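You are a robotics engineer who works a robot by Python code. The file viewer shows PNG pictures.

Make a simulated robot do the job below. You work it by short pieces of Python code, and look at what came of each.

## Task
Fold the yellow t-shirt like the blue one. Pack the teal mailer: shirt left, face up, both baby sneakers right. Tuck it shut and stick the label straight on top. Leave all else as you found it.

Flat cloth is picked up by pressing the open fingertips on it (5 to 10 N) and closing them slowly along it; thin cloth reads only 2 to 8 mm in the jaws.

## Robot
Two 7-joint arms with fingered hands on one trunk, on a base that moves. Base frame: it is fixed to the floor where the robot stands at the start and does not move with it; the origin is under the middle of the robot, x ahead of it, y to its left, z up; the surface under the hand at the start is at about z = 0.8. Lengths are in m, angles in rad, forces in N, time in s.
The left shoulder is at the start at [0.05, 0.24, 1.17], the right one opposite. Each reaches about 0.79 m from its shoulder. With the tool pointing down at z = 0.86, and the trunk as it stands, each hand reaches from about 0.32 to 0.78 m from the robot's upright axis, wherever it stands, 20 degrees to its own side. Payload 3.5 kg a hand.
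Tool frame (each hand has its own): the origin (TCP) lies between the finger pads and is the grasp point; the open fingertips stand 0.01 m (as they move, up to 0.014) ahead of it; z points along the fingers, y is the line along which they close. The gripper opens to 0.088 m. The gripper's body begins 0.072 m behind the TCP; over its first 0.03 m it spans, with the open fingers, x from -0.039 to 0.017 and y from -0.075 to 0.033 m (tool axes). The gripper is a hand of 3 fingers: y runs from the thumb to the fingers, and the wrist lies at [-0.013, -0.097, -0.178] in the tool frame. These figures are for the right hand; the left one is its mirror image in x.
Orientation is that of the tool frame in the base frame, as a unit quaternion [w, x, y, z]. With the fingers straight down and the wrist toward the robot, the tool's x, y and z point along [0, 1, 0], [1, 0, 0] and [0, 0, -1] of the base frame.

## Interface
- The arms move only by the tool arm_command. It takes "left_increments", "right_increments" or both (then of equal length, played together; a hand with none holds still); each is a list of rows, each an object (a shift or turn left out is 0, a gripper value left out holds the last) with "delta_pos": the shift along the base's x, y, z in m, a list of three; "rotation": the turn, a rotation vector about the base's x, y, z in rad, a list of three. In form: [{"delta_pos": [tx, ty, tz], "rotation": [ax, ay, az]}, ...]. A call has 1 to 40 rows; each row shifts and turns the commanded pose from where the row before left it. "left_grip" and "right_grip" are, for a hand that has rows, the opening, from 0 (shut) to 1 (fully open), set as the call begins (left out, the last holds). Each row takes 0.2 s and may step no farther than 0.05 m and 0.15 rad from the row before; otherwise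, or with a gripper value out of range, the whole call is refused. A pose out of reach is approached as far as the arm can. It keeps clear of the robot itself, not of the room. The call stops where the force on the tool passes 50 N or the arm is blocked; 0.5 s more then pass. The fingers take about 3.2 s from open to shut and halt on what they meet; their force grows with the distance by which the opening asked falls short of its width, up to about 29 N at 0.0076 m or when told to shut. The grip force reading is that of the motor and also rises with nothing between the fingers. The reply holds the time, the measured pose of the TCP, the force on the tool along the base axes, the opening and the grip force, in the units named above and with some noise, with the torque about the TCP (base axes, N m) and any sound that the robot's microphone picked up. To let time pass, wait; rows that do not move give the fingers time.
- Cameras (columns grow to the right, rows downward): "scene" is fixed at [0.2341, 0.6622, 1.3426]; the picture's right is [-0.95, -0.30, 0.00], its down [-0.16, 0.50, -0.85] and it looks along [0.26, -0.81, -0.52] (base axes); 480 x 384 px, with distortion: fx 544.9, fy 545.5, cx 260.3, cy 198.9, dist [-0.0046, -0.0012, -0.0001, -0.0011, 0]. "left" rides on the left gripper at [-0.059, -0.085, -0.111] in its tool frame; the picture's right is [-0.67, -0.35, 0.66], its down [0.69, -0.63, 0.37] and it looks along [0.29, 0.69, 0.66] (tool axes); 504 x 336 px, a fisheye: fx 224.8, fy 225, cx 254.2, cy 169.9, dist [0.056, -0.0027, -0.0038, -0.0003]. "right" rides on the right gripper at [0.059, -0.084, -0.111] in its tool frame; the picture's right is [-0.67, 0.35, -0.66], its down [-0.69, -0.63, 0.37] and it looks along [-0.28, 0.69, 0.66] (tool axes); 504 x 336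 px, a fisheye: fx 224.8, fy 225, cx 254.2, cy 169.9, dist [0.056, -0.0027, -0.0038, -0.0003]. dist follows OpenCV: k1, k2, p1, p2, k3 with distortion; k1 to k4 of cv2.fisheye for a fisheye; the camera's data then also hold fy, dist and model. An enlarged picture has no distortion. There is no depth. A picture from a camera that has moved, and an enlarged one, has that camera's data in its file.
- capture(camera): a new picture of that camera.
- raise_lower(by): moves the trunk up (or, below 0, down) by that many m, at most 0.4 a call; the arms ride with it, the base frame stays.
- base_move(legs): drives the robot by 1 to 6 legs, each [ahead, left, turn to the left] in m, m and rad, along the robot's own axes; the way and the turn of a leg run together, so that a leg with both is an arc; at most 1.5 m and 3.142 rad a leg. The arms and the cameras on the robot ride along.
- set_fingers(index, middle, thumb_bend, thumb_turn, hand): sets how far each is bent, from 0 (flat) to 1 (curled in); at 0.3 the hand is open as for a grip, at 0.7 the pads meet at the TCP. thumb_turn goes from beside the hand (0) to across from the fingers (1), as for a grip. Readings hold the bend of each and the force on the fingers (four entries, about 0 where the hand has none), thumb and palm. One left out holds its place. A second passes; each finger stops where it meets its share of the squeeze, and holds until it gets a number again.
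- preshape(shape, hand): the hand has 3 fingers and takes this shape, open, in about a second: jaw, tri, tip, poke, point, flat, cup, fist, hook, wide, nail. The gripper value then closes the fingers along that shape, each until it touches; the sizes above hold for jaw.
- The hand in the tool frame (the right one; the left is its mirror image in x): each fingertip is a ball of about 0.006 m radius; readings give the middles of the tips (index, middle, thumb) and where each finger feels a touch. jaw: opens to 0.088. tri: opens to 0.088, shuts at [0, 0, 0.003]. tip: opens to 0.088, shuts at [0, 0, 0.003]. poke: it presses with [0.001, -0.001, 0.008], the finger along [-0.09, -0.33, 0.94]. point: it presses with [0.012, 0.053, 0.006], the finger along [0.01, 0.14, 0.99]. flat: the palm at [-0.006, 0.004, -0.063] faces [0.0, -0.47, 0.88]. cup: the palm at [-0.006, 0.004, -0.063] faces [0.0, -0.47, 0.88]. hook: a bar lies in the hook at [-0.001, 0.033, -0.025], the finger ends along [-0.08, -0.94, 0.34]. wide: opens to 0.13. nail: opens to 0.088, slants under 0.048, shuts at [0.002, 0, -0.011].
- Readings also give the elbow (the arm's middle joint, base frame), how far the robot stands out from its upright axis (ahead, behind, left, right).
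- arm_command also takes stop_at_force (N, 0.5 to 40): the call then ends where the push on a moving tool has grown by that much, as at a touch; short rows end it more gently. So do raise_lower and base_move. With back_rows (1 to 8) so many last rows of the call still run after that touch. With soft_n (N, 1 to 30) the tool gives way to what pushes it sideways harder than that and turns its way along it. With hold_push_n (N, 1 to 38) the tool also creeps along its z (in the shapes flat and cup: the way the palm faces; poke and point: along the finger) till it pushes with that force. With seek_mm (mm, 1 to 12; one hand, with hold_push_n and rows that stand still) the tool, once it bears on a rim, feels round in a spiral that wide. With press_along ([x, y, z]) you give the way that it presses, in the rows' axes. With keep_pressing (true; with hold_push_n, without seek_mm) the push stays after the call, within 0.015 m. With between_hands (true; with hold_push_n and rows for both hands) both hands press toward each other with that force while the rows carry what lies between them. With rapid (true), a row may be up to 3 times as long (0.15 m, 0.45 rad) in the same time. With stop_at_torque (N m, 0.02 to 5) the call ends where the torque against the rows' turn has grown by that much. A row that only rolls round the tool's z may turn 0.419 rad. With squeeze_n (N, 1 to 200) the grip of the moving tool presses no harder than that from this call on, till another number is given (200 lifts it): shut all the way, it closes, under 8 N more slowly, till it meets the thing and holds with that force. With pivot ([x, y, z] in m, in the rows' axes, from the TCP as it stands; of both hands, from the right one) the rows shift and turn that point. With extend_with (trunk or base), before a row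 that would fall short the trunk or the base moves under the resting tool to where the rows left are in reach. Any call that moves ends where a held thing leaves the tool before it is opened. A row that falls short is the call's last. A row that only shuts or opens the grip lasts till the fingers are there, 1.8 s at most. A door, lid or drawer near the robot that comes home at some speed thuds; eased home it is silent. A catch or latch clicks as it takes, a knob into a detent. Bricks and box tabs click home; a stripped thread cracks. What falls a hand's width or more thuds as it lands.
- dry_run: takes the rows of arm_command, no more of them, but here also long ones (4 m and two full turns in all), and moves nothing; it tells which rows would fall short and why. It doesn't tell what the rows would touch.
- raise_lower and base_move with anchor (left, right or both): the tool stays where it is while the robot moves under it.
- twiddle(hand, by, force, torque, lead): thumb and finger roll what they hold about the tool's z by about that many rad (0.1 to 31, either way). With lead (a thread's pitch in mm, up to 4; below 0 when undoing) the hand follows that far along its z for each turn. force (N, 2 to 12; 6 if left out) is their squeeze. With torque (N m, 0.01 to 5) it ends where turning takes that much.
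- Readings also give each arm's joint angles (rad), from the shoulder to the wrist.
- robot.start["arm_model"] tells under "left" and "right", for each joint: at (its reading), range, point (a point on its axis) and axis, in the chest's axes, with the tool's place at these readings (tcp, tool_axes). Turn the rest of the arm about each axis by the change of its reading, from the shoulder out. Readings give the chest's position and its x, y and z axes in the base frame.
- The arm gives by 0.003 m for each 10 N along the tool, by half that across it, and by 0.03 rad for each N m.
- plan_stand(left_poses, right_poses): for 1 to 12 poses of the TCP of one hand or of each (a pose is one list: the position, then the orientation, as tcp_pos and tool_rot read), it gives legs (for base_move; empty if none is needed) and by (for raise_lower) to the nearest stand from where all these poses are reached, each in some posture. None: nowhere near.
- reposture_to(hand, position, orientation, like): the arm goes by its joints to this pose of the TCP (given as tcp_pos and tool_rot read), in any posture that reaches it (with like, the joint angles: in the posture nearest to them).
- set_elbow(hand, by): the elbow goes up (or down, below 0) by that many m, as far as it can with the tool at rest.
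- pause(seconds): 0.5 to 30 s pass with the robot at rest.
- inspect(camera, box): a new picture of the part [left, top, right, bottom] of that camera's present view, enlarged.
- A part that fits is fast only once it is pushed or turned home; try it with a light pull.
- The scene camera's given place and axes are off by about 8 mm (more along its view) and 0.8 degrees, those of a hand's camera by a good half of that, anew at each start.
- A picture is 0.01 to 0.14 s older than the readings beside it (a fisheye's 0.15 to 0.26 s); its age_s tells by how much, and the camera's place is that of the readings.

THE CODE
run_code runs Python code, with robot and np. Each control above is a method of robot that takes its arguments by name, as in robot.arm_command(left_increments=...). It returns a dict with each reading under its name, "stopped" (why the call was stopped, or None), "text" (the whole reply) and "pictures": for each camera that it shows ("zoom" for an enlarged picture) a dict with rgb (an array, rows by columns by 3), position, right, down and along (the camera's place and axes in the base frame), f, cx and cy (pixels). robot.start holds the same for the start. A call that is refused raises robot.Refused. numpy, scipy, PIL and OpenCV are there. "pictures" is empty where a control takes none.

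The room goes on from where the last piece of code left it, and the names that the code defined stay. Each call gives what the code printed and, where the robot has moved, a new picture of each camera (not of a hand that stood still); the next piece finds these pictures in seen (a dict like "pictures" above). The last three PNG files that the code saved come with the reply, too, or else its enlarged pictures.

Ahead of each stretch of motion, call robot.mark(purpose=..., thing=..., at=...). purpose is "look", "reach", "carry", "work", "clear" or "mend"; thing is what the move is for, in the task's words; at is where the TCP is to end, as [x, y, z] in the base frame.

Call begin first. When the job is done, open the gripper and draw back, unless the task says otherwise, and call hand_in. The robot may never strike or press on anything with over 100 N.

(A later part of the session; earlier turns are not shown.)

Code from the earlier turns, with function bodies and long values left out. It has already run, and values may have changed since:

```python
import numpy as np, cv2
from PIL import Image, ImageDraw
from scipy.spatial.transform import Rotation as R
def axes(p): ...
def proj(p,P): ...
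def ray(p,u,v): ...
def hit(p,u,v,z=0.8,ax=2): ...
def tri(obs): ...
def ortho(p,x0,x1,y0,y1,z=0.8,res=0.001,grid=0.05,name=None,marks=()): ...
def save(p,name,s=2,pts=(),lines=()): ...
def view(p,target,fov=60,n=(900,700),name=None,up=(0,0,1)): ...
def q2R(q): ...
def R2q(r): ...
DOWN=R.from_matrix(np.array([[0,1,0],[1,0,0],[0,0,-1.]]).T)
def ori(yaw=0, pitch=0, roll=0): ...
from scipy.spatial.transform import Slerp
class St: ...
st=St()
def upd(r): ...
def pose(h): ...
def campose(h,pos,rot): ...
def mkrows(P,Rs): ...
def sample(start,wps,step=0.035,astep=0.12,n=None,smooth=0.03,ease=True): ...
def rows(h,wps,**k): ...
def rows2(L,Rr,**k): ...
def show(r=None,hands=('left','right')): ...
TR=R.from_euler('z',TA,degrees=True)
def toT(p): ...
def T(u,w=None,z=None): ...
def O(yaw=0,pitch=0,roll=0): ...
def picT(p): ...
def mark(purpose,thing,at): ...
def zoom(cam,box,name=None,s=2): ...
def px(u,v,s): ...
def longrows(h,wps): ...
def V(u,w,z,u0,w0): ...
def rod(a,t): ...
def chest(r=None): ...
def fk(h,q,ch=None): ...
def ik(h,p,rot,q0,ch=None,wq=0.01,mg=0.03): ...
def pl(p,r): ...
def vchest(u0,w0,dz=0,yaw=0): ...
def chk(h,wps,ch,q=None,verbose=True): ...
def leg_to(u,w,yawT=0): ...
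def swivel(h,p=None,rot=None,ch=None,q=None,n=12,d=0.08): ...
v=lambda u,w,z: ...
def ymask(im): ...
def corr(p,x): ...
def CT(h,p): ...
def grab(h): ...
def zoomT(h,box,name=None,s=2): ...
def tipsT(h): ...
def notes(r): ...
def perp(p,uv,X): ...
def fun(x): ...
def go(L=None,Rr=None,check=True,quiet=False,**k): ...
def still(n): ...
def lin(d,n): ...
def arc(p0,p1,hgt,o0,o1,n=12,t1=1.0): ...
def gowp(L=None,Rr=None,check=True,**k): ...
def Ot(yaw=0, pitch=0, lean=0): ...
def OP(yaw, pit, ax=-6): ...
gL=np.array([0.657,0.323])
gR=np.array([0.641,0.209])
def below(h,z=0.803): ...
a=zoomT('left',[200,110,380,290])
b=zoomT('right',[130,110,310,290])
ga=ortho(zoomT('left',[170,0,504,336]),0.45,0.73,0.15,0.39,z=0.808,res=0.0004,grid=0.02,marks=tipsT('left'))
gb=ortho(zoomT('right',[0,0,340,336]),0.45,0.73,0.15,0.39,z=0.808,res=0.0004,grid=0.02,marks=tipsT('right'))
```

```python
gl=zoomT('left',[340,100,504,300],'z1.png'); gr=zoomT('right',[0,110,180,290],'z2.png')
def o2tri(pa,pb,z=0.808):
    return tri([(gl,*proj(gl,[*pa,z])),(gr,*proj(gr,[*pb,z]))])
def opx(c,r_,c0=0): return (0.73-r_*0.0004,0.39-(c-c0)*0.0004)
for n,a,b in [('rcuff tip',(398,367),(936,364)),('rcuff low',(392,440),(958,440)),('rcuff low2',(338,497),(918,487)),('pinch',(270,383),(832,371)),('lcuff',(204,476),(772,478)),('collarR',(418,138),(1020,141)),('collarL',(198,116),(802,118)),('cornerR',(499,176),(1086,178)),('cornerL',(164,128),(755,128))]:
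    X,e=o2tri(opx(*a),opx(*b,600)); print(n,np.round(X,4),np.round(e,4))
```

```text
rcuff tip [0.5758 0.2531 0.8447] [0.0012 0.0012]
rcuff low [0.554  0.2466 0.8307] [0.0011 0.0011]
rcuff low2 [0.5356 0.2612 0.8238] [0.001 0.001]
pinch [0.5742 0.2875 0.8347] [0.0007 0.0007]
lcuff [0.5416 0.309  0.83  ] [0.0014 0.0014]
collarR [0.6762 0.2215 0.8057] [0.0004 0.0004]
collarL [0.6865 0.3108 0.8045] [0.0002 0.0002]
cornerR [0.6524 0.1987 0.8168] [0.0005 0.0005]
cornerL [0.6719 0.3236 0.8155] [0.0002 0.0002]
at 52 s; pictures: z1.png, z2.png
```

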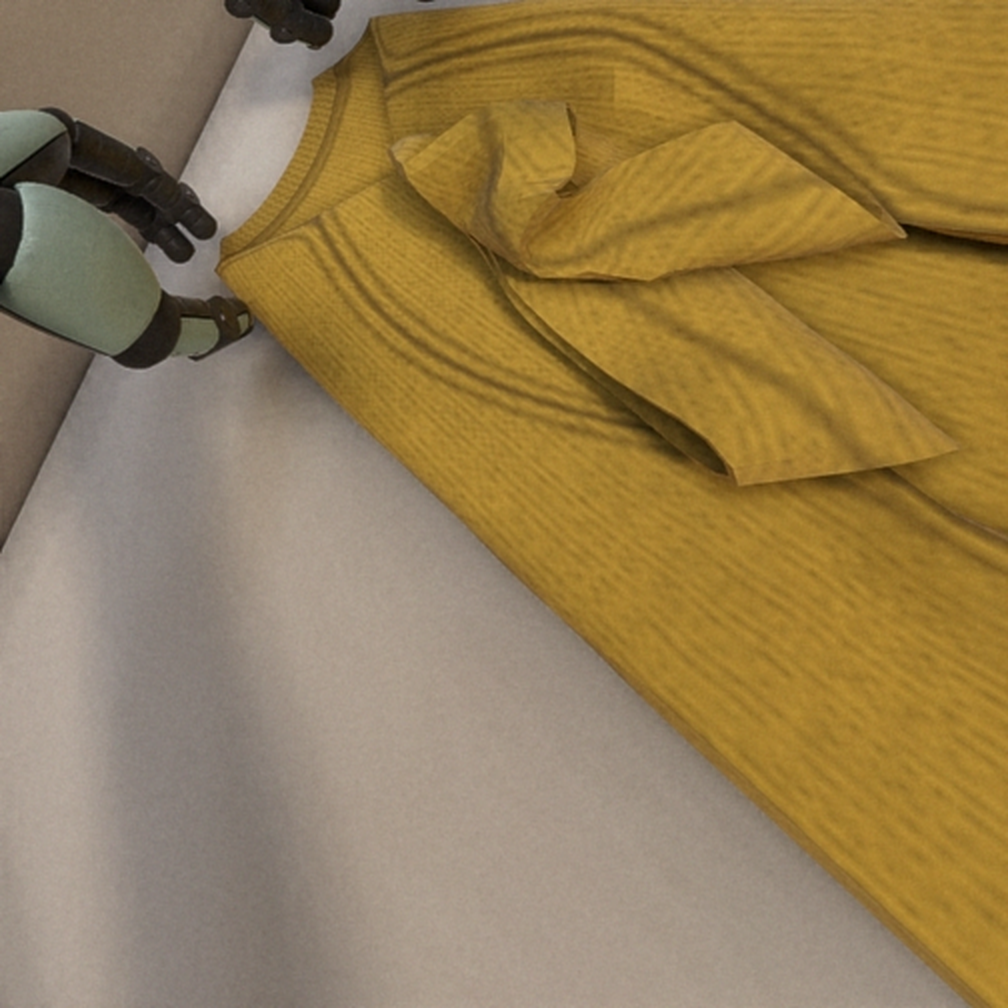

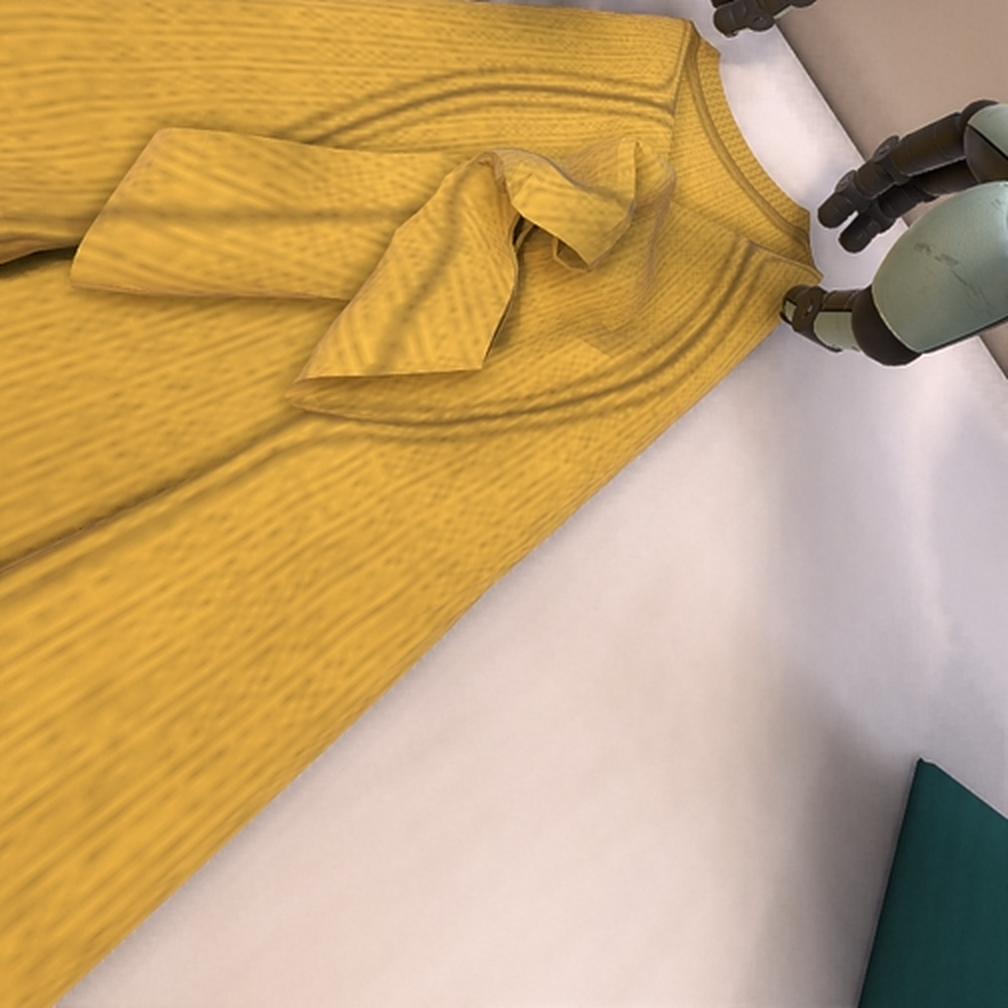

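```python
gL=np.array([0.657,0.315]); gR=np.array([0.639,0.2135])
mark('work','yellow t-shirt: pinch both shoulder corners',T(*gL,0.813))
a=rows('left',[(T(*gL,0.829),OP(-25,0)),(T(*gL,0.816),OP(-25,0))],n=4,smooth=0.001)+still(6)
b=rows('right',[(T(*gR,0.829),OP(25,0)),(T(*gR,0.816),OP(25,0))],n=4,smooth=0.001)+still(6)
print(robot.dry_run(left_increments=a,right_increments=b)['text'][:60])
r=upd(robot.arm_command(left_increments=a,right_increments=b,hold_push_n=8)); show()
if min(r['left_force'][2],r['right_force'][2])<6:
    r=upd(robot.arm_command(left_increments=still(3),right_increments=still(3),hold_push_n=8)); show()
a=zoomT('left',[200,110,380,290],'z0.png')
if min(r['left_force'][2],r['right_force'][2])>5.5:
    r=upd(robot.arm_command(left_increments=lin([-0.007,0.003,0],5)+still(4),right_increments=lin([-0.007,-0.002,0],5)+still(4),left_grip=0,right_grip=0,hold_push_n=8)); show(); notes(r)
    a=zoomT('left',[200,110,380,290],'z1.png'); b=zoomT('right',[130,110,310,290],'z2.png')
```

```text
every row is in reach
left fingertips at the last pose, as n
t 54.3 stopped None base [-0.0704, 0.2301, 0.368] trunk [-0.25, 0.205]
  left T [0.6569 0.315  0.8126] yaw/pitch/roll [-31.3  -0.4   0.3] F [0.6 1.8 7.7] w 0.0275 gf 0.0 ff [0.0, 0.0, 0.0, 0.1, 0.1, 0.0] elbT [0.324 0.507 1.001]
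  right T [0.6386 0.2137 0.8125] yaw/pitch/roll [18.9 -0.1 -0. ] F [0.6 0.2 8.2] w 0.0262 gf 0.0 ff [0.0, 0.1, 0.1, 0.0, 0.0, 0.0] elbT [ 0.343 -0.025  1.03 ]
t 56.6 stopped None base [-0.0704, 0.2301, 0.368] trunk [-0.25, 0.205]
  left T [0.6504 0.3181 0.8131] yaw/pitch/roll [-31.2  -0.1   0.2] F [0.7 0.1 7.3] w 0.0 gf 28.6 ff [0.0, 0.0, 0.0, 0.1, 0.0, 0.0] elbT [0.319 0.514 0.996]
  right T [0.6306 0.2115 0.8127] yaw/pitch/roll [18.9  0.1  0. ] F [-1.6  0.5  7.4] w 0.0 gf 28.7 ff [0.0, 0.0, 0.0, 0.0, 0.0, 0.0] elbT [ 0.339 -0.034  1.027]
NOTES ["left joints allow a turn about the tool's z of: [0.698, -1.222]", "right joints allow a turn about the tool's z of: [1.222, -1.047]"]
at 58 s; pictures: scene, right, left, z0.png, z1.png, z2.png
```

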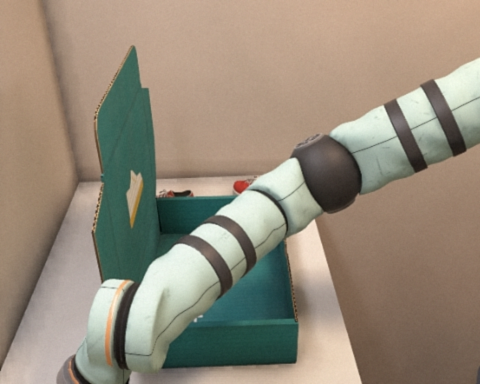

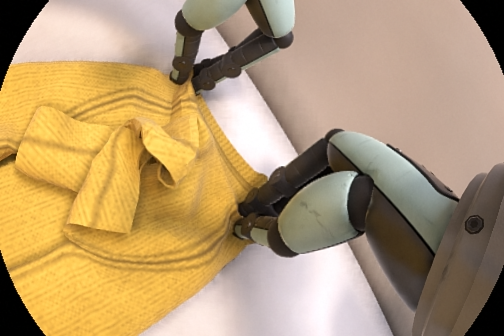

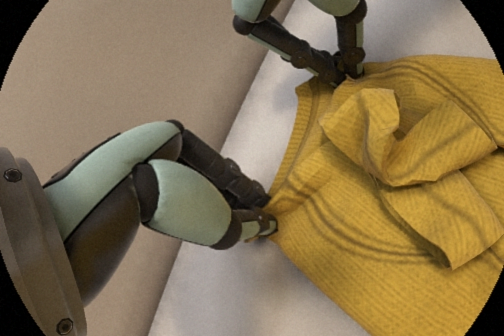

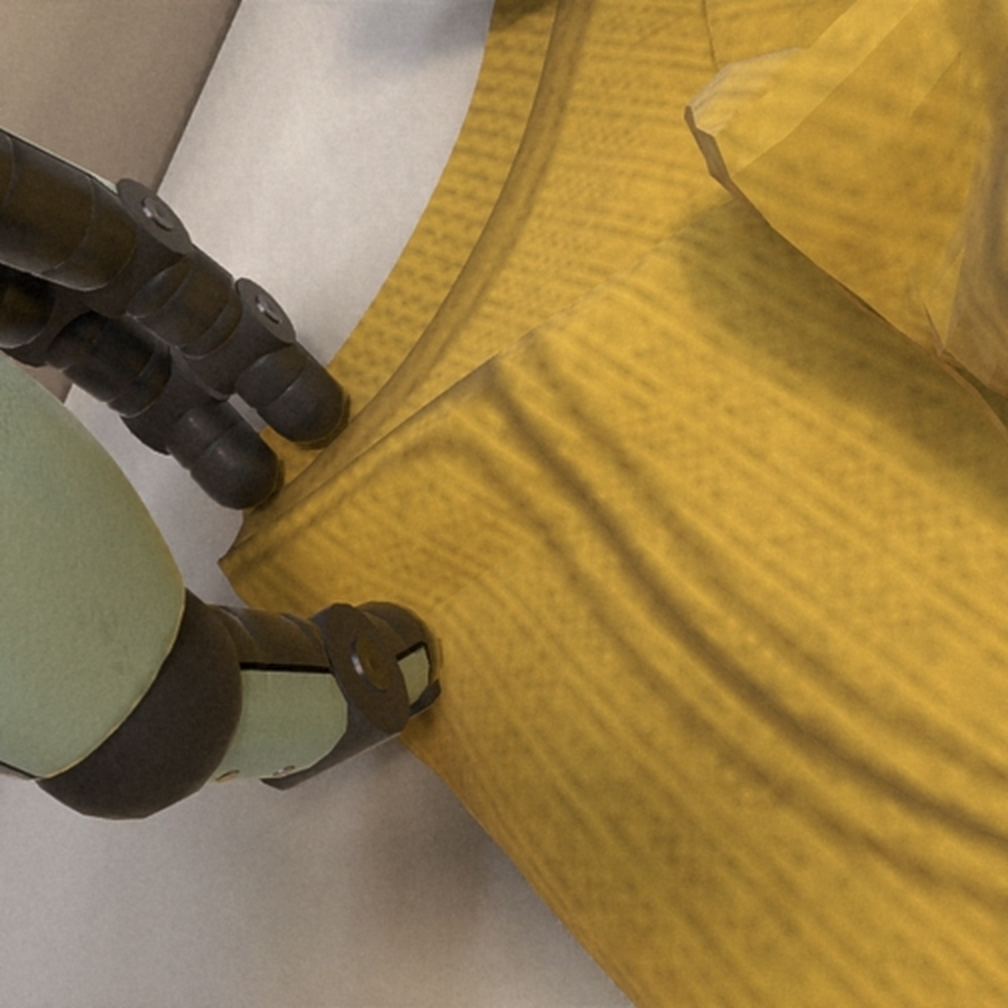

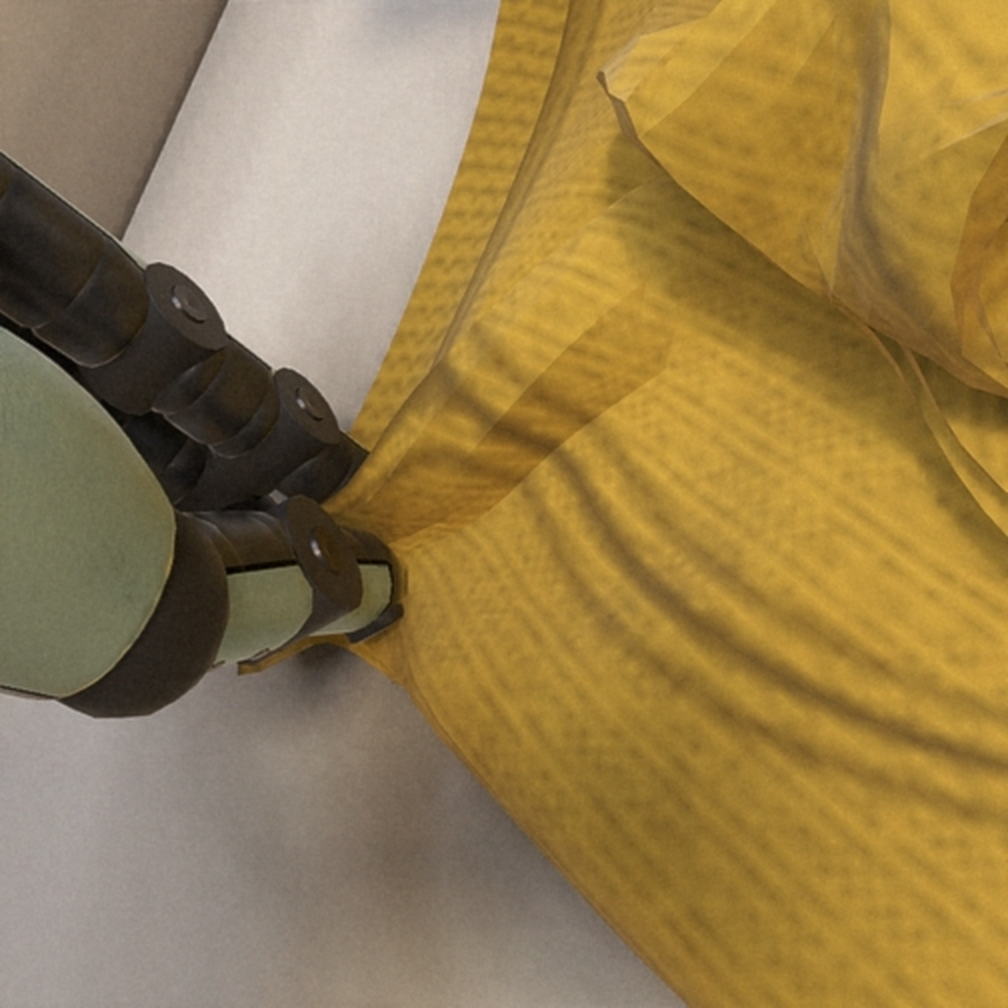

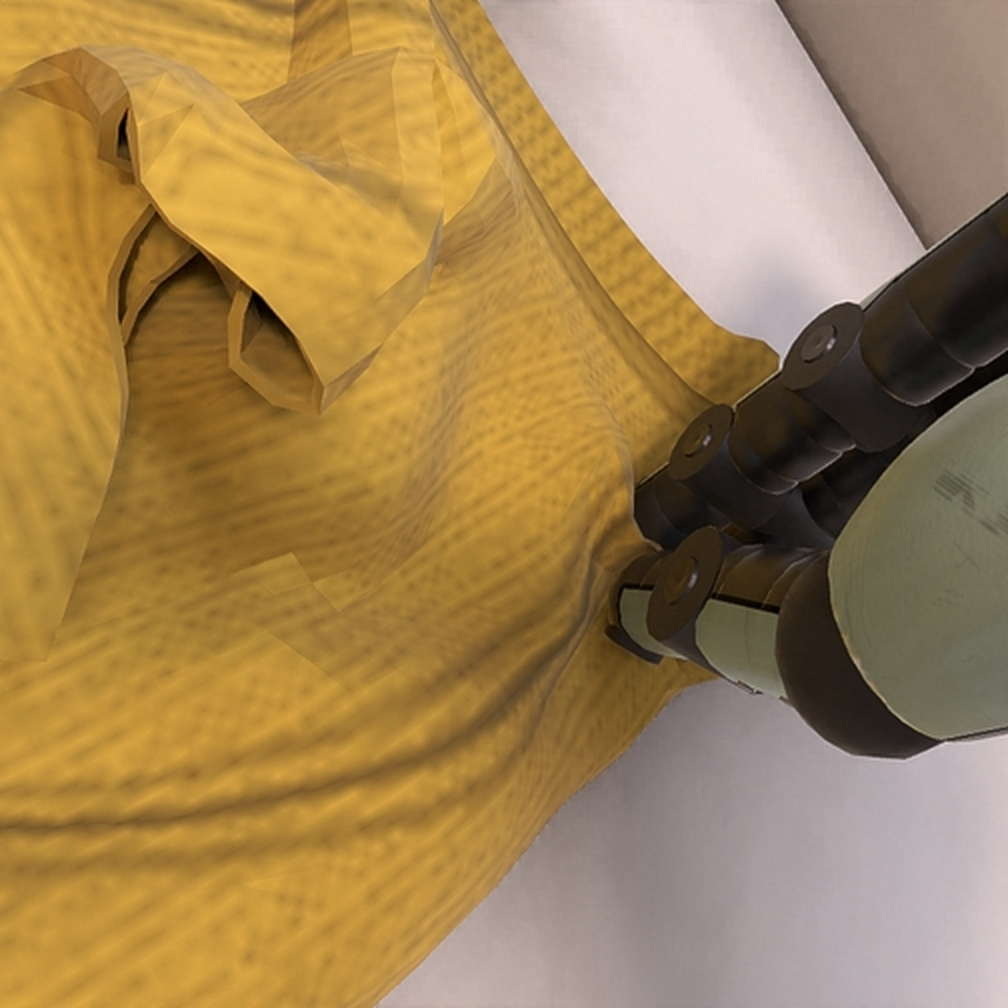

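```python
ax_=np.array([np.cos(np.radians(-5.8)),np.sin(np.radians(-5.8))]); lt_=np.array([-ax_[1],ax_[0]]); H_=np.array([0.332,0.2965])
def SP(s,t,z): return T(*(H_+s*ax_+t*lt_),z)
def foldwp(ts):
    L=[];Rr=[]
    for t in ts:
        c=(1-np.cos(np.pi*t))/2; z=0.814*(1-c)+0.838*c+0.118*np.sin(np.pi*t); pit=45*t**1.5
        L.append((SP(0.3146*(1-c)+0.030*c,0.0537+0.002*t,z),OP(-25+3*t,pit))); Rr.append((SP(0.3057*(1-c)+0.037*c,-0.0544-0.002*t,z),OP(25-3*t,pit)))
    return L,Rr
L,Rr=foldwp(np.linspace(0,0.62,15)[1:])
mark('work','yellow t-shirt: fold the collar half over',SP(0.03,0.0557,0.838))
gowp(L,Rr)
save(grab('left'),'l.png',2); save(grab('right'),'r.png',2)
```

```text
t 60.9 stopped None base [-0.0704, 0.2301, 0.368] trunk [-0.25, 0.205]
  left T [0.456  0.3394 0.9368] yaw/pitch/roll [-27.7  20.5   8.3] F [ 0.2 -2.4  0.6] w 0.0 gf 29.0 ff [0.0, 0.0, 0.0, 0.0, 0.0, 0.0] elbT [0.189 0.618 0.928]
  right T [0.4483 0.2289 0.9381] yaw/pitch/roll [15.6 20.3 -8.5] F [ 0.9 -0.   0.7] w 0.0 gf 29.0 ff [0.0, 0.1, 0.0, 0.0, 0.0, 0.0] elbT [ 0.3   -0.08   0.987]
NOTES ["left joints allow a turn about the tool's z of: [4.189, -1.047]", "right joints allow a turn about the tool's z of: [1.047, -4.189]"]
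at 62 s; pictures: scene, right, left, l.png, r.png
```

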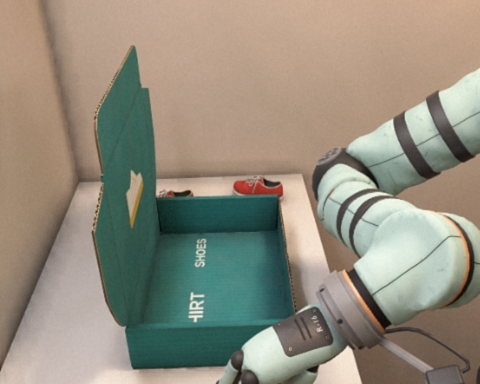

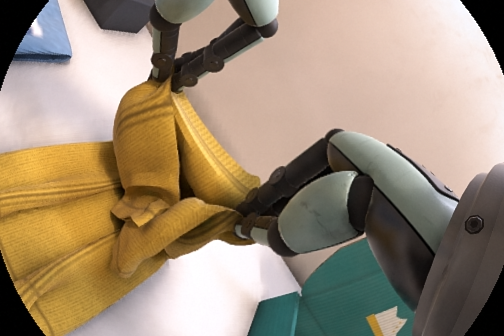

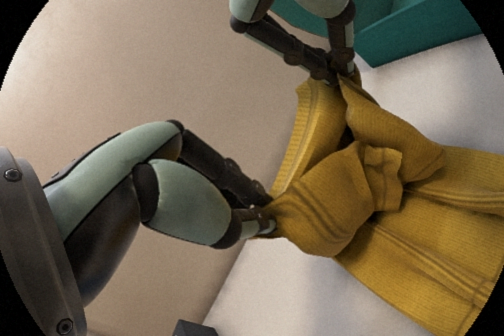

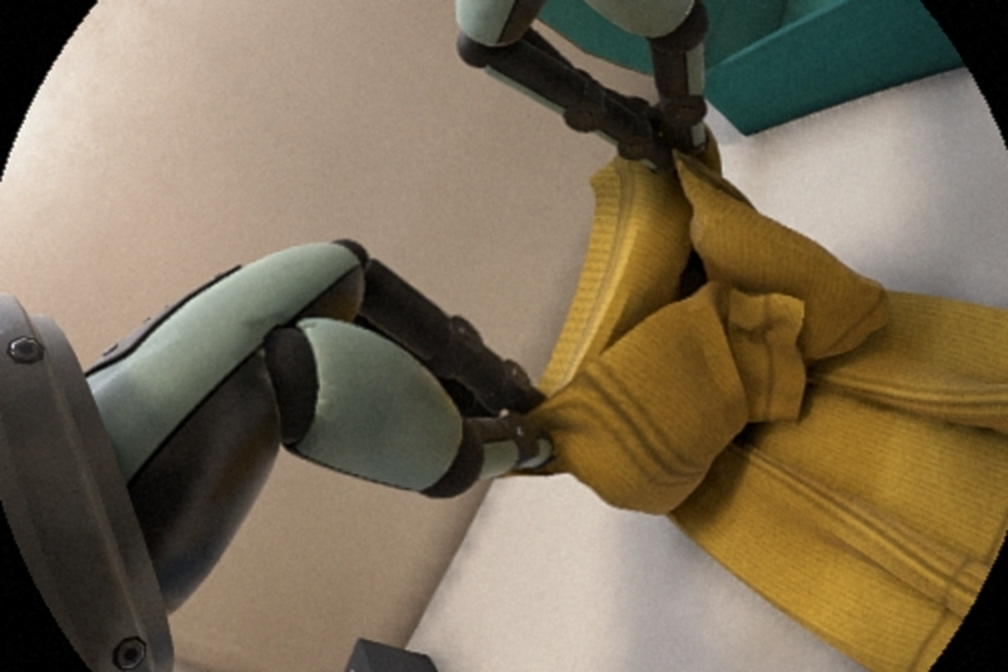

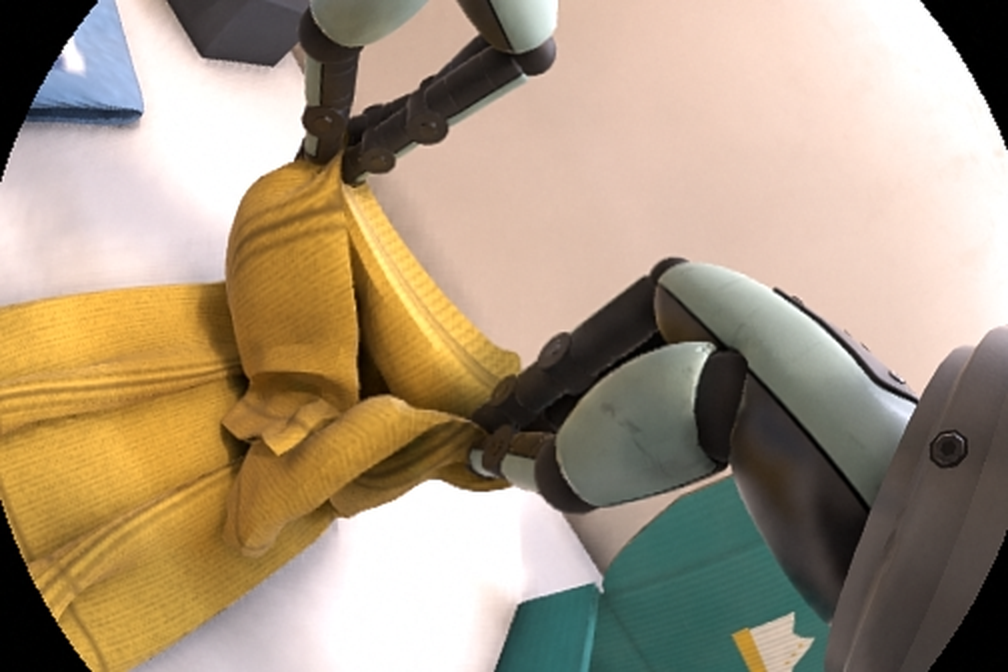

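```python
gl=grab('left'); gr=grab('right')
a=zoomT('left',[290,60,504,300],'z1.png'); b=zoomT('right',[20,70,270,320],'z2.png')
def st_(X): d=np.array(X[:2])-H_; return np.round([d@ax_,d@lt_,X[2]],4)
for n,pa,pb in [('rsleeve tip',(886,312),(250,553)),('lcuff',(803,298),(277,453)),('lcuff2',(800,419),(222,422)),('collarR',(591,180),(519,357))]:
    X,e=tri([(gl,*px(*pa,2)),(gr,*px(*pb,2))]); print(n,np.round(X,4),st_(X),np.round(e,4))
Image.fromarray(np.hstack([ortho(g,0.27,0.60,0.15,0.42,z=0.81,res=0.0005,grid=0.05) for g in (gl,gr)])).save('o1.png')
```

```text
rsleeve tip [0.4188 0.2312 0.8199] [ 0.093  -0.0562  0.8199] [0.0009 0.0009]
lcuff [0.4171 0.2617 0.8809] [ 0.0882 -0.026   0.8809] [0.0014 0.0014]
lcuff2 [0.4478 0.2849 0.8156] [1.164e-01 2.000e-04 8.156e-01] [0.0002 0.0002]
collarR [0.4772 0.2445 0.9464] [ 0.1497 -0.037   0.9464] [0.0001 0.0001]
at 62 s; pictures: z1.png, z2.png, o1.png
```

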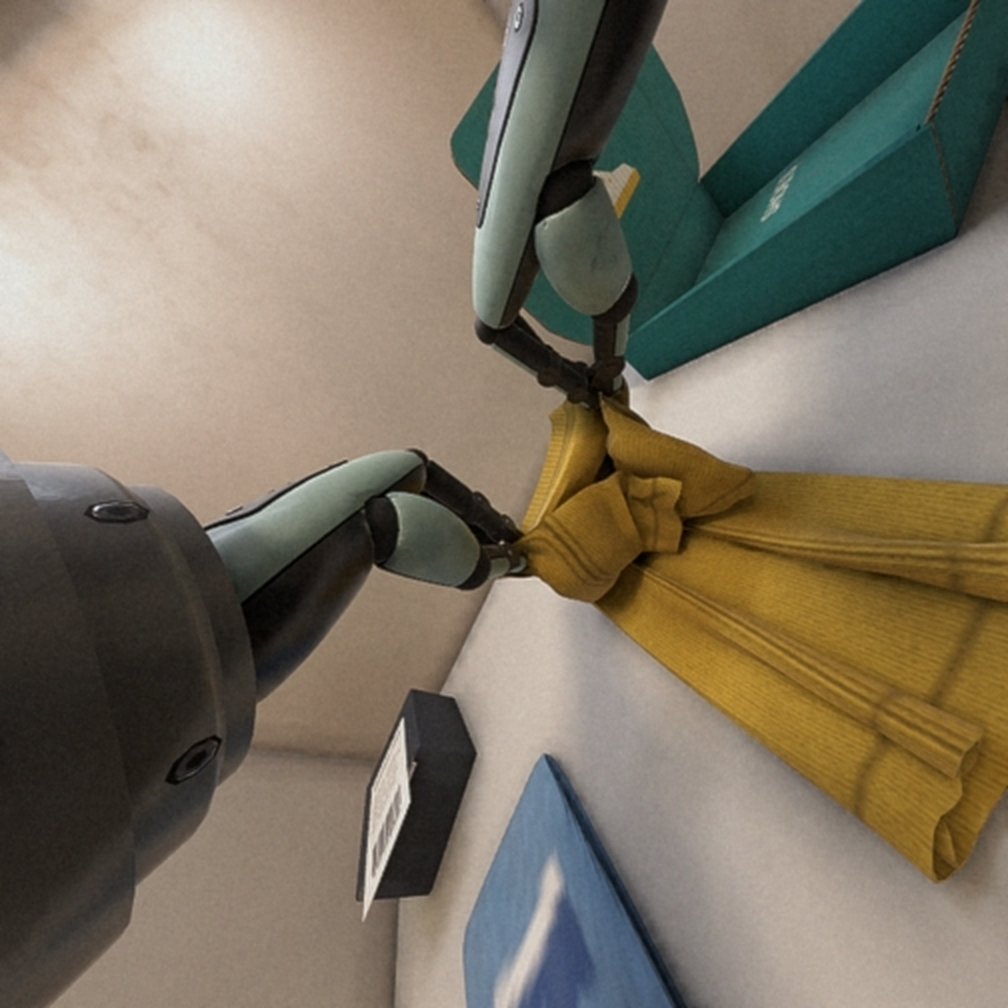

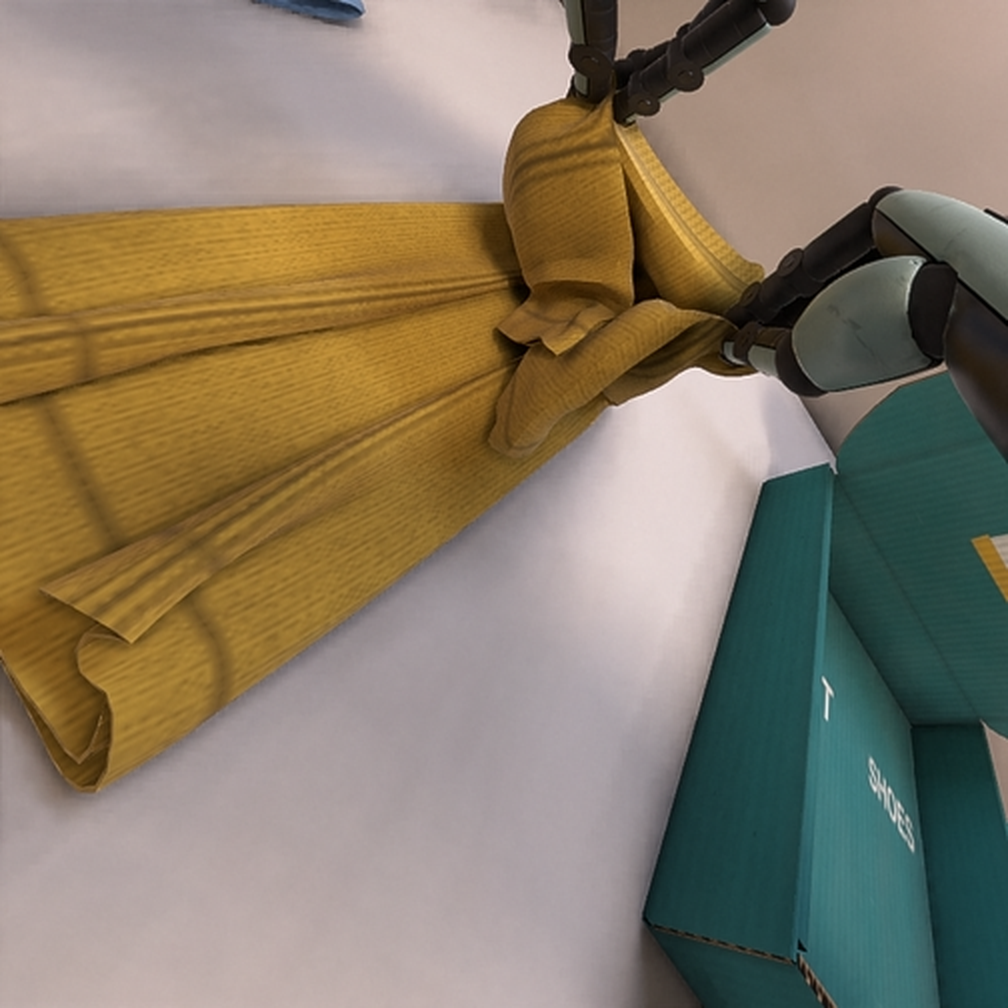

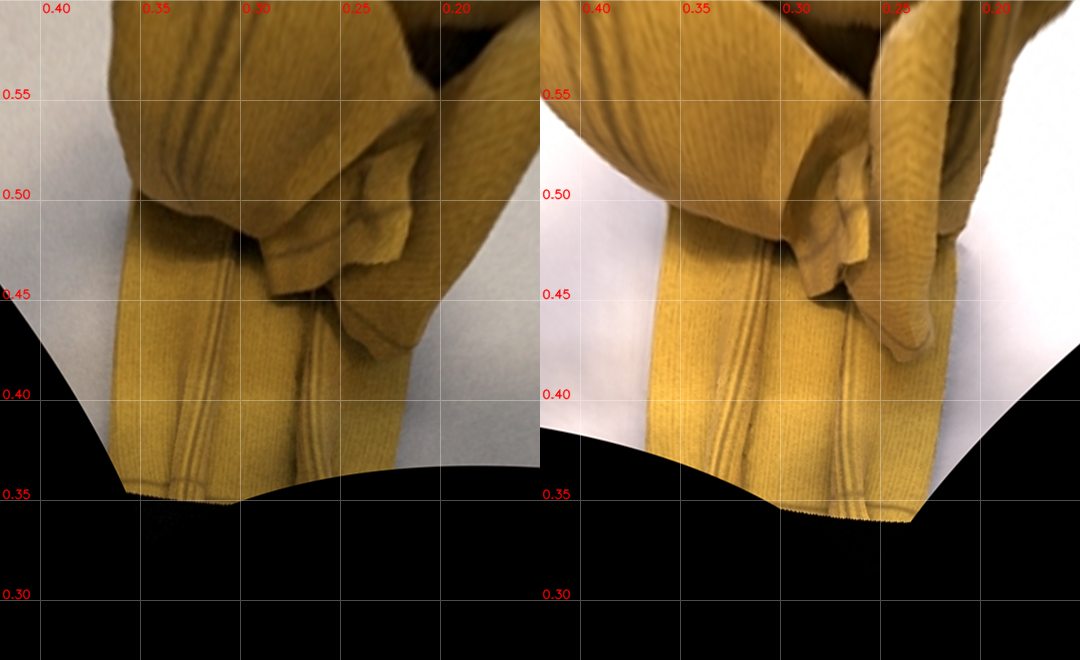

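```python
L,Rr=foldwp(np.linspace(0.62,1.0,11)[1:])
gowp(L,Rr)
gl=grab('left'); gr=grab('right'); save(gl,'l.png',2); save(gr,'r.png',2)
```

```text
t 64.2 stopped None base [-0.0704, 0.2301, 0.368] trunk [-0.25, 0.205]
  left T [0.3676 0.3494 0.8376] yaw/pitch/roll [-21.9  42.6  15.2] F [-0.  -2.2  1.5] w 0.0 gf 28.7 ff [0.0, 0.1, 0.0, 0.1, 0.0, 0.0] elbT [0.004 0.637 0.917]
  right T [0.363  0.2367 0.8371] yaw/pitch/roll [ 10.2  42.7 -15.4] F [0.1 1.1 1. ] w 0.0 gf 29.0 ff [0.0, 0.1, 0.1, 0.1, 0.0, 0.0] elbT [ 0.247 -0.068  0.934]
NOTES ["left joints allow a turn about the tool's z of: [3.665, -0.698]", "right joints allow a turn about the tool's z of: [1.222, -2.094]"]
at 64 s; pictures: scene, right, left, l.png, r.png
```

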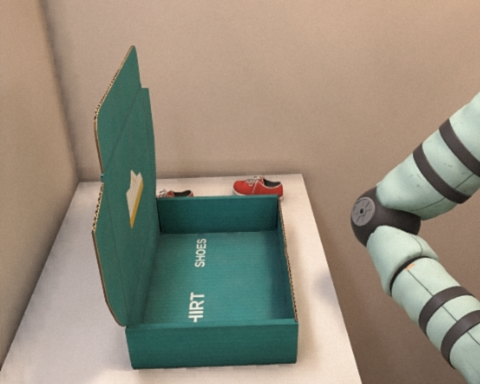

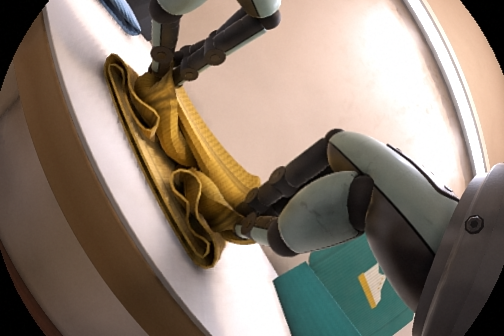

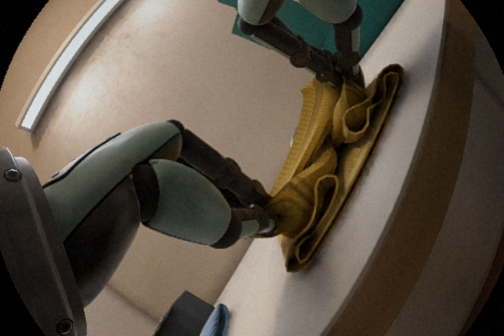

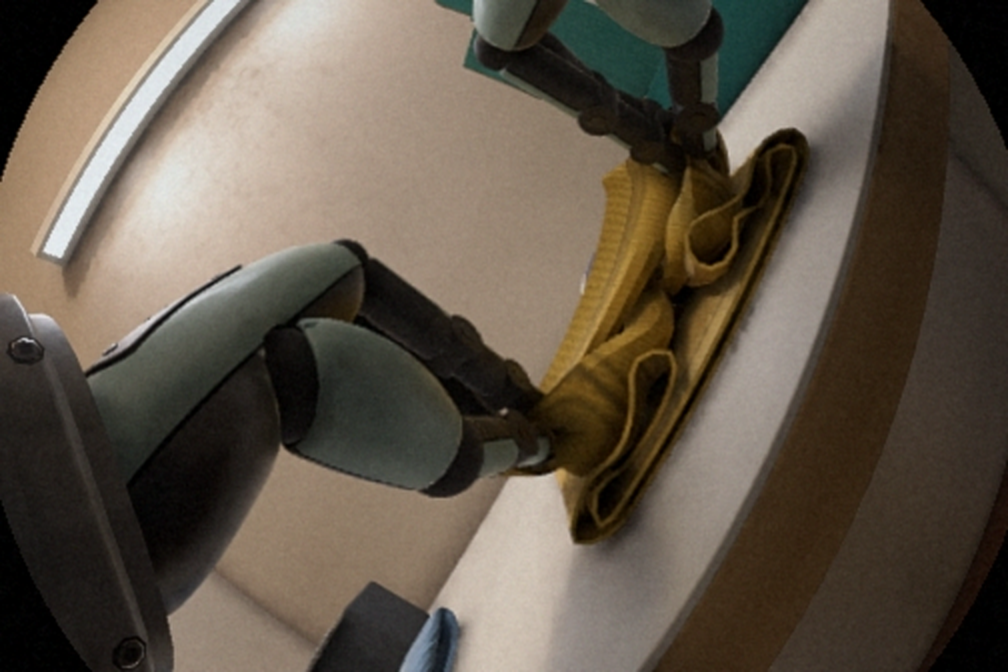

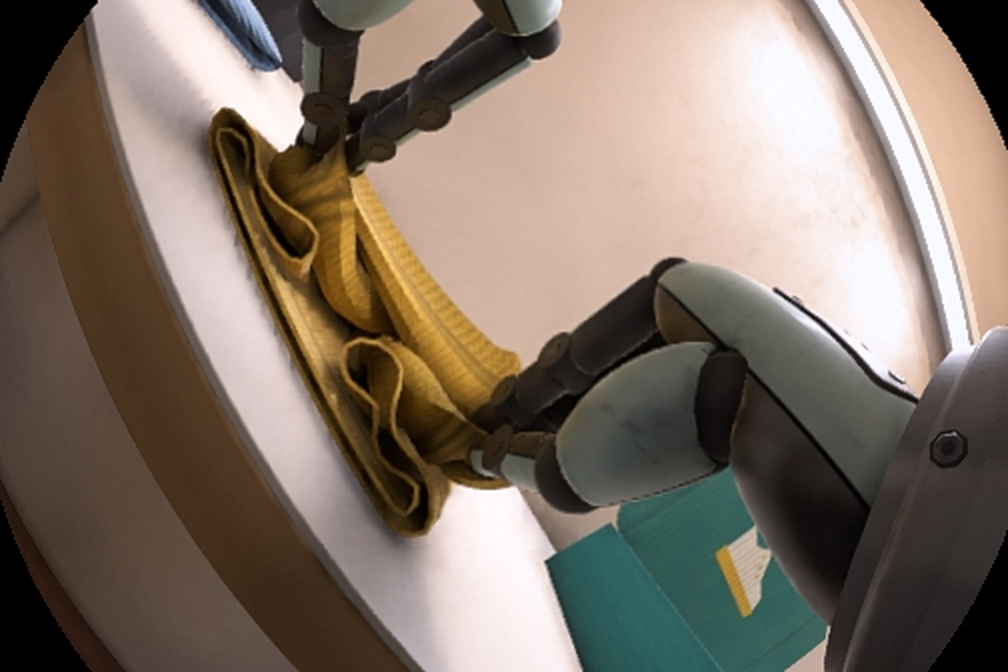

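```python
for n,pa,pb in [('hemL',(582,538),(224,113)),('hemR',(797,134),(420,531)),('collarR',(603,183),(516,354))]:
    X,e=tri([(gl,*px(*pa,2)),(gr,*px(*pb,2))]); print(n,np.round(X,4),st_(X),np.round(e,4))
seq=[(0,0.838,45),(-0.001,0.838,44),(-0.004,0.839,42),(-0.011,0.840,39),(-0.021,0.840,36),(-0.032,0.841,33),(-0.042,0.845,30),(-0.047,0.857,27),(-0.042,0.877,23),(-0.025,0.898,18),(0.0,0.915,13),(0.025,0.925,8),(0.04,0.928,5)]
L=[(SP(0.030+d,0.0557+0.001*i*(i>6),z),OP(-22-0.6*i,p)) for i,(d,z,p) in enumerate(seq)]
Rr=[(SP(0.037+d,-0.0564-0.001*i*(i>6),z),OP(22+0.6*i,p)) for i,(d,z,p) in enumerate(seq)]
mark('clear','yellow t-shirt: let the collar go',L[-1][0])
gowp(L,Rr,left_grip=0.22,right_grip=0.22)
gl=zoomT('left',[170,20,504,336]); gr=zoomT('right',[0,20,340,336])
Image.fromarray(np.hstack([ortho(g,0.27,0.57,0.16,0.42,z=0.825,res=0.0004,grid=0.02) for g in (gl,gr)])).save('o1.png')
save(gl,'l.png',2); save(gr,'r.png',2)
```

```text
hemL [0.3408 0.3655 0.811 ] [0.0017 0.0695 0.811 ] [0.0001 0.0001]
hemR [0.3303 0.233  0.8075] [ 0.0048 -0.0633  0.8075] [0.0002 0.0002]
collarR [0.3838 0.2544 0.8552] [ 0.0558 -0.0366  0.8552] [0.0005 0.0005]
NOT RUN: left hand would fall short: row 8, 9, 10, 11 (row 8: joint 4 at its end (1 is at the shoulder); short by 0.007 m and 0.017 rad; another posture of the arm reaches the last pose; with extend_with the robot looks for a place from which the rows are in reach)
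left fingertips at the last pose, as now bent (base frame): [[0.257, 0.473, 0.924], [0.257, 0.489, 0.925], [0.247, 0.481, 0.925]]
right fingertips at the last pose, as now bent (base frame): [[0.294, 0.355, 0.925], [0.302, 0.343, 0.925], [0.29, 0.344, 0.924]]
Traceback (most recent call last):
  File "code36", line 8, in <module>
    gowp(L,Rr,left_grip=0.22,right_grip=0.22)
    ~~~~^^^^^^^^^^^^^^^^^^^^^^^^^^^^^^^^^^^^^
  File "code20", line 15, in gowp
    if not d.startswith('every'): print('NOT RUN:',d); raise RuntimeError('dry run')
                                                       ^^^^^^^^^^^^^^^^^^^^^^^^^^^^^
RuntimeError: dry run
at 64 s; pictures: scene
```

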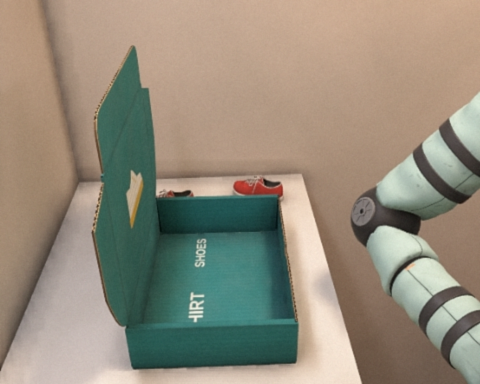

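```python
seq=[(0,0.838,45),(-0.001,0.838,43),(-0.004,0.839,40),(-0.011,0.840,35),(-0.020,0.840,30),(-0.030,0.841,25),(-0.039,0.844,20),(-0.041,0.855,16),(-0.030,0.872,13),(-0.008,0.889,10),(0.02,0.903,7),(0.048,0.912,4),(0.065,0.915,2)]
L=[(SP(0.030+d,0.0557+0.001*i*(i>6),z),OP(-22-0.9*i,p)) for i,(d,z,p) in enumerate(seq)]
Rr=[(SP(0.037+d,-0.0564-0.001*i*(i>6),z),OP(22+0.9*i,p)) for i,(d,z,p) in enumerate(seq)]
mark('clear','yellow t-shirt: let the collar go',L[-1][0])
gowp(L,Rr,left_grip=0.22,right_grip=0.22)
gl=zoomT('left',[170,20,504,336]); gr=zoomT('right',[0,20,340,336])
Image.fromarray(np.hstack([ortho(g,0.27,0.57,0.16,0.42,z=0.825,res=0.0004,grid=0.02) for g in (gl,gr)])).save('o1.png')
save(grab('left'),'l.png',2); save(grab('right'),'r.png',2)
```

```text
NOT RUN: left hand would fall short: row 8, 9 (row 8: joint 4 at its end (1 is at the shoulder); short by 0.012 m and 0.07 rad; another posture of the arm reaches the last pose; with extend_with the robot looks for a place from which the rows are in reach)
left fingertips at the last pose, as now bent (base frame): [[0.28, 0.479, 0.911], [0.281, 0.495, 0.911], [0.272, 0.488, 0.912]]
right fingertips at the last pose, as now bent (base frame): [[0.318, 0.361, 0.912], [0.326, 0.349, 0.912], [0.315, 0.35, 0.912]]
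Traceback (most recent call last):
  File "code37", line 6, in <module>
    gowp(L,Rr,left_grip=0.22,right_grip=0.22)
    ~~~~^^^^^^^^^^^^^^^^^^^^^^^^^^^^^^^^^^^^^
  File "code20", line 15, in gowp
    if not d.startswith('every'): print('NOT RUN:',d); raise RuntimeError('dry run')
                                                       ^^^^^^^^^^^^^^^^^^^^^^^^^^^^^
RuntimeError: dry run
at 64 s; pictures: scene
```

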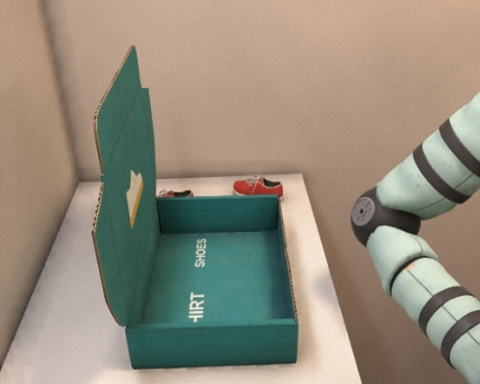

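```python
def variant(back,pk,yk):
    seq=[(0,0.838,45),(-0.001,0.838,45),(-0.004,0.839,44),(-0.3*back,0.840,43),(-0.55*back,0.840,42),(-0.8*back,0.841,41),(-back,0.844,40),(-back,0.855,40),(-0.65*back,0.870,38),(-0.003,0.885,32),(0.025,0.899,22),(0.05,0.910,11),(0.067,0.915,4)]
    L=[(SP(0.030+d,0.0557+0.002*max(0,i-6),z),OP(-22-yk*i,45-(45-p)*(pk if i<10 else 1))) for i,(d,z,p) in enumerate(seq)]
    Rr=[(SP(0.037+d,-0.0564-0.002*max(0,i-6),z),OP(22+yk*i,45-(45-p)*(pk if i<10 else 1))) for i,(d,z,p) in enumerate(seq)]
    return L,Rr
def dry(L=None,Rr=None):
    inc={}
    for h,W in (('left',L),('right',Rr)):
        if W is not None: inc[h+'_increments']=longrows(h,W)
    return robot.dry_run(**inc)['text'].split('left fingertips')[0].split('right fingertips')[0].strip()
for prm in [(0.04,1,1.0),(0.04,1,1.8),(0.034,1,1.8)]:
    L,Rr=variant(*prm)
    try: d=dry(L,Rr)
    except Exception as e: d=str(e)
    print(prm,d)
```

```text
(0.04, 1, 1.0) every row is in reach
(0.04, 1, 1.8) every row is in reach
(0.034, 1, 1.8) every row is in reach
at 64 s; pictures: scene
```

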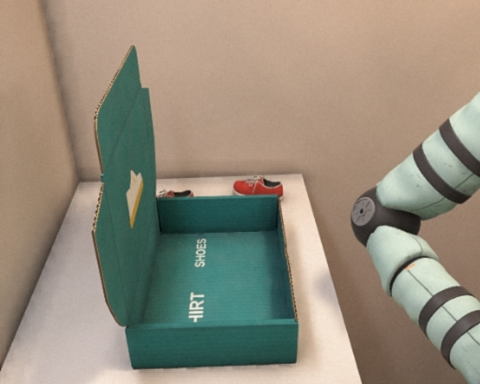

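```python
L,Rr=variant(0.04,1,1.0)
mark('clear','yellow t-shirt: let the collar go',L[-1][0])
gowp(L,Rr,left_grip=0.16,right_grip=0.16)
gl=zoomT('left',[170,20,504,336]); gr=zoomT('right',[0,20,340,336])
Image.fromarray(np.hstack([ortho(g,0.27,0.57,0.16,0.42,z=0.825,res=0.0004,grid=0.02) for g in (gl,gr)])).save('o1.png')
save(grab('left'),'l.png',2); save(grab('right'),'r.png',2)
```

```text
Traceback (most recent call last):
  File "code39", line 4, in <module>
    gowp(L,Rr,left_grip=0.16,right_grip=0.16)
    ~~~~^^^^^^^^^^^^^^^^^^^^^^^^^^^^^^^^^^^^^
  File "code20", line 16, in gowp
    r=upd(robot.arm_command(**inc,**k)); show(); notes(r); return r
          ~~~~~~~~~~~~~~~~~^^^^^^^^^^^
Refused: row 11 steps farther than a row can; nothing moved
at 64 s; pictures: scene
```

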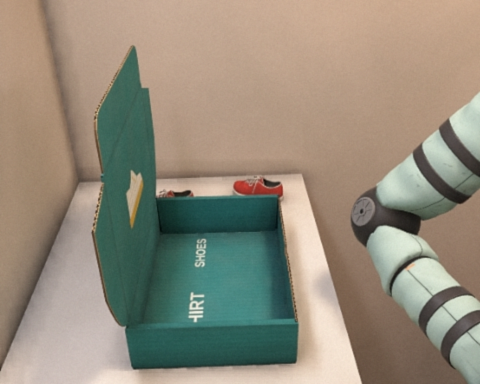

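```python
def gowp(L=None,Rr=None,check=True,quiet=False,**k):
    Ws={h:[pose(h)]+[(np.array(w[0],float),w[1]) for w in W] for h,W in (('left',L),('right',Rr)) if W is not None}
    n=len(next(iter(Ws.values()))); out={h:[W[0]] for h,W in Ws.items()}
    for i in range(n-1):
        m=max(1,max(int(np.ceil(max(np.linalg.norm(W[i+1][0]-W[i][0])/0.048,(W[i+1][1]*W[i][1].inv()).magnitude()/0.145))) for W in Ws.values()))
        for h,W in Ws.items():
            sl=Slerp([0,1],R.concatenate([W[i][1],W[i+1][1]]))
            for j in range(1,m+1): out[h].append((W[i][0]+(W[i+1][0]-W[i][0])*j/m,sl(j/m)))
    inc={h+'_increments':mkrows([w[0] for w in W],[w[1] for w in W]) for h,W in out.items()}
    if check:
        d=robot.dry_run(**inc)['text']
        if not d.startswith('every'): print('NOT RUN:',d); raise RuntimeError('dry run')
    r=upd(robot.arm_command(**inc,**k))
    if not quiet: show(); notes(r)
    return r
mark('clear','yellow t-shirt: let the collar go',L[-1][0])
gowp(L,Rr,left_grip=0.16,right_grip=0.16)
gl=zoomT('left',[170,20,504,336]); gr=zoomT('right',[0,20,340,336])
Image.fromarray(np.hstack([ortho(g,0.27,0.57,0.16,0.42,z=0.825,res=0.0004,grid=0.02) for g in (gl,gr)])).save('o1.png')
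save(grab('left'),'l.png',2); save(grab('right'),'r.png',2)
```

```text
t 68.7 stopped None base [-0.0704, 0.2301, 0.368] trunk [-0.25, 0.205]
  left T [0.4359 0.3535 0.9145] yaw/pitch/roll [-40.    3.5   2.3] F [-0.6  2.1  0.1] w 0.0158 gf 0.0 ff [0.1, 0.1, 0.1, 0.0, 0.1, 0.0] elbT [0.179 0.547 0.897]
  right T [0.4286 0.2177 0.9141] yaw/pitch/roll [27.9  3.2 -2.3] F [0.9 1.3 1.4] w 0.0172 gf 0.0 ff [0.0, 0.1, 0.0, 0.1, 0.1, 0.1] elbT [ 0.315 -0.118  1.03 ]
NOTES ["left joints allow a turn about the tool's z of: [4.887, -1.047]", "right joints allow a turn about the tool's z of: [0.698, -5.236]"]
at 69 s; pictures: scene, right, left, o1.png, l.png, r.png
```

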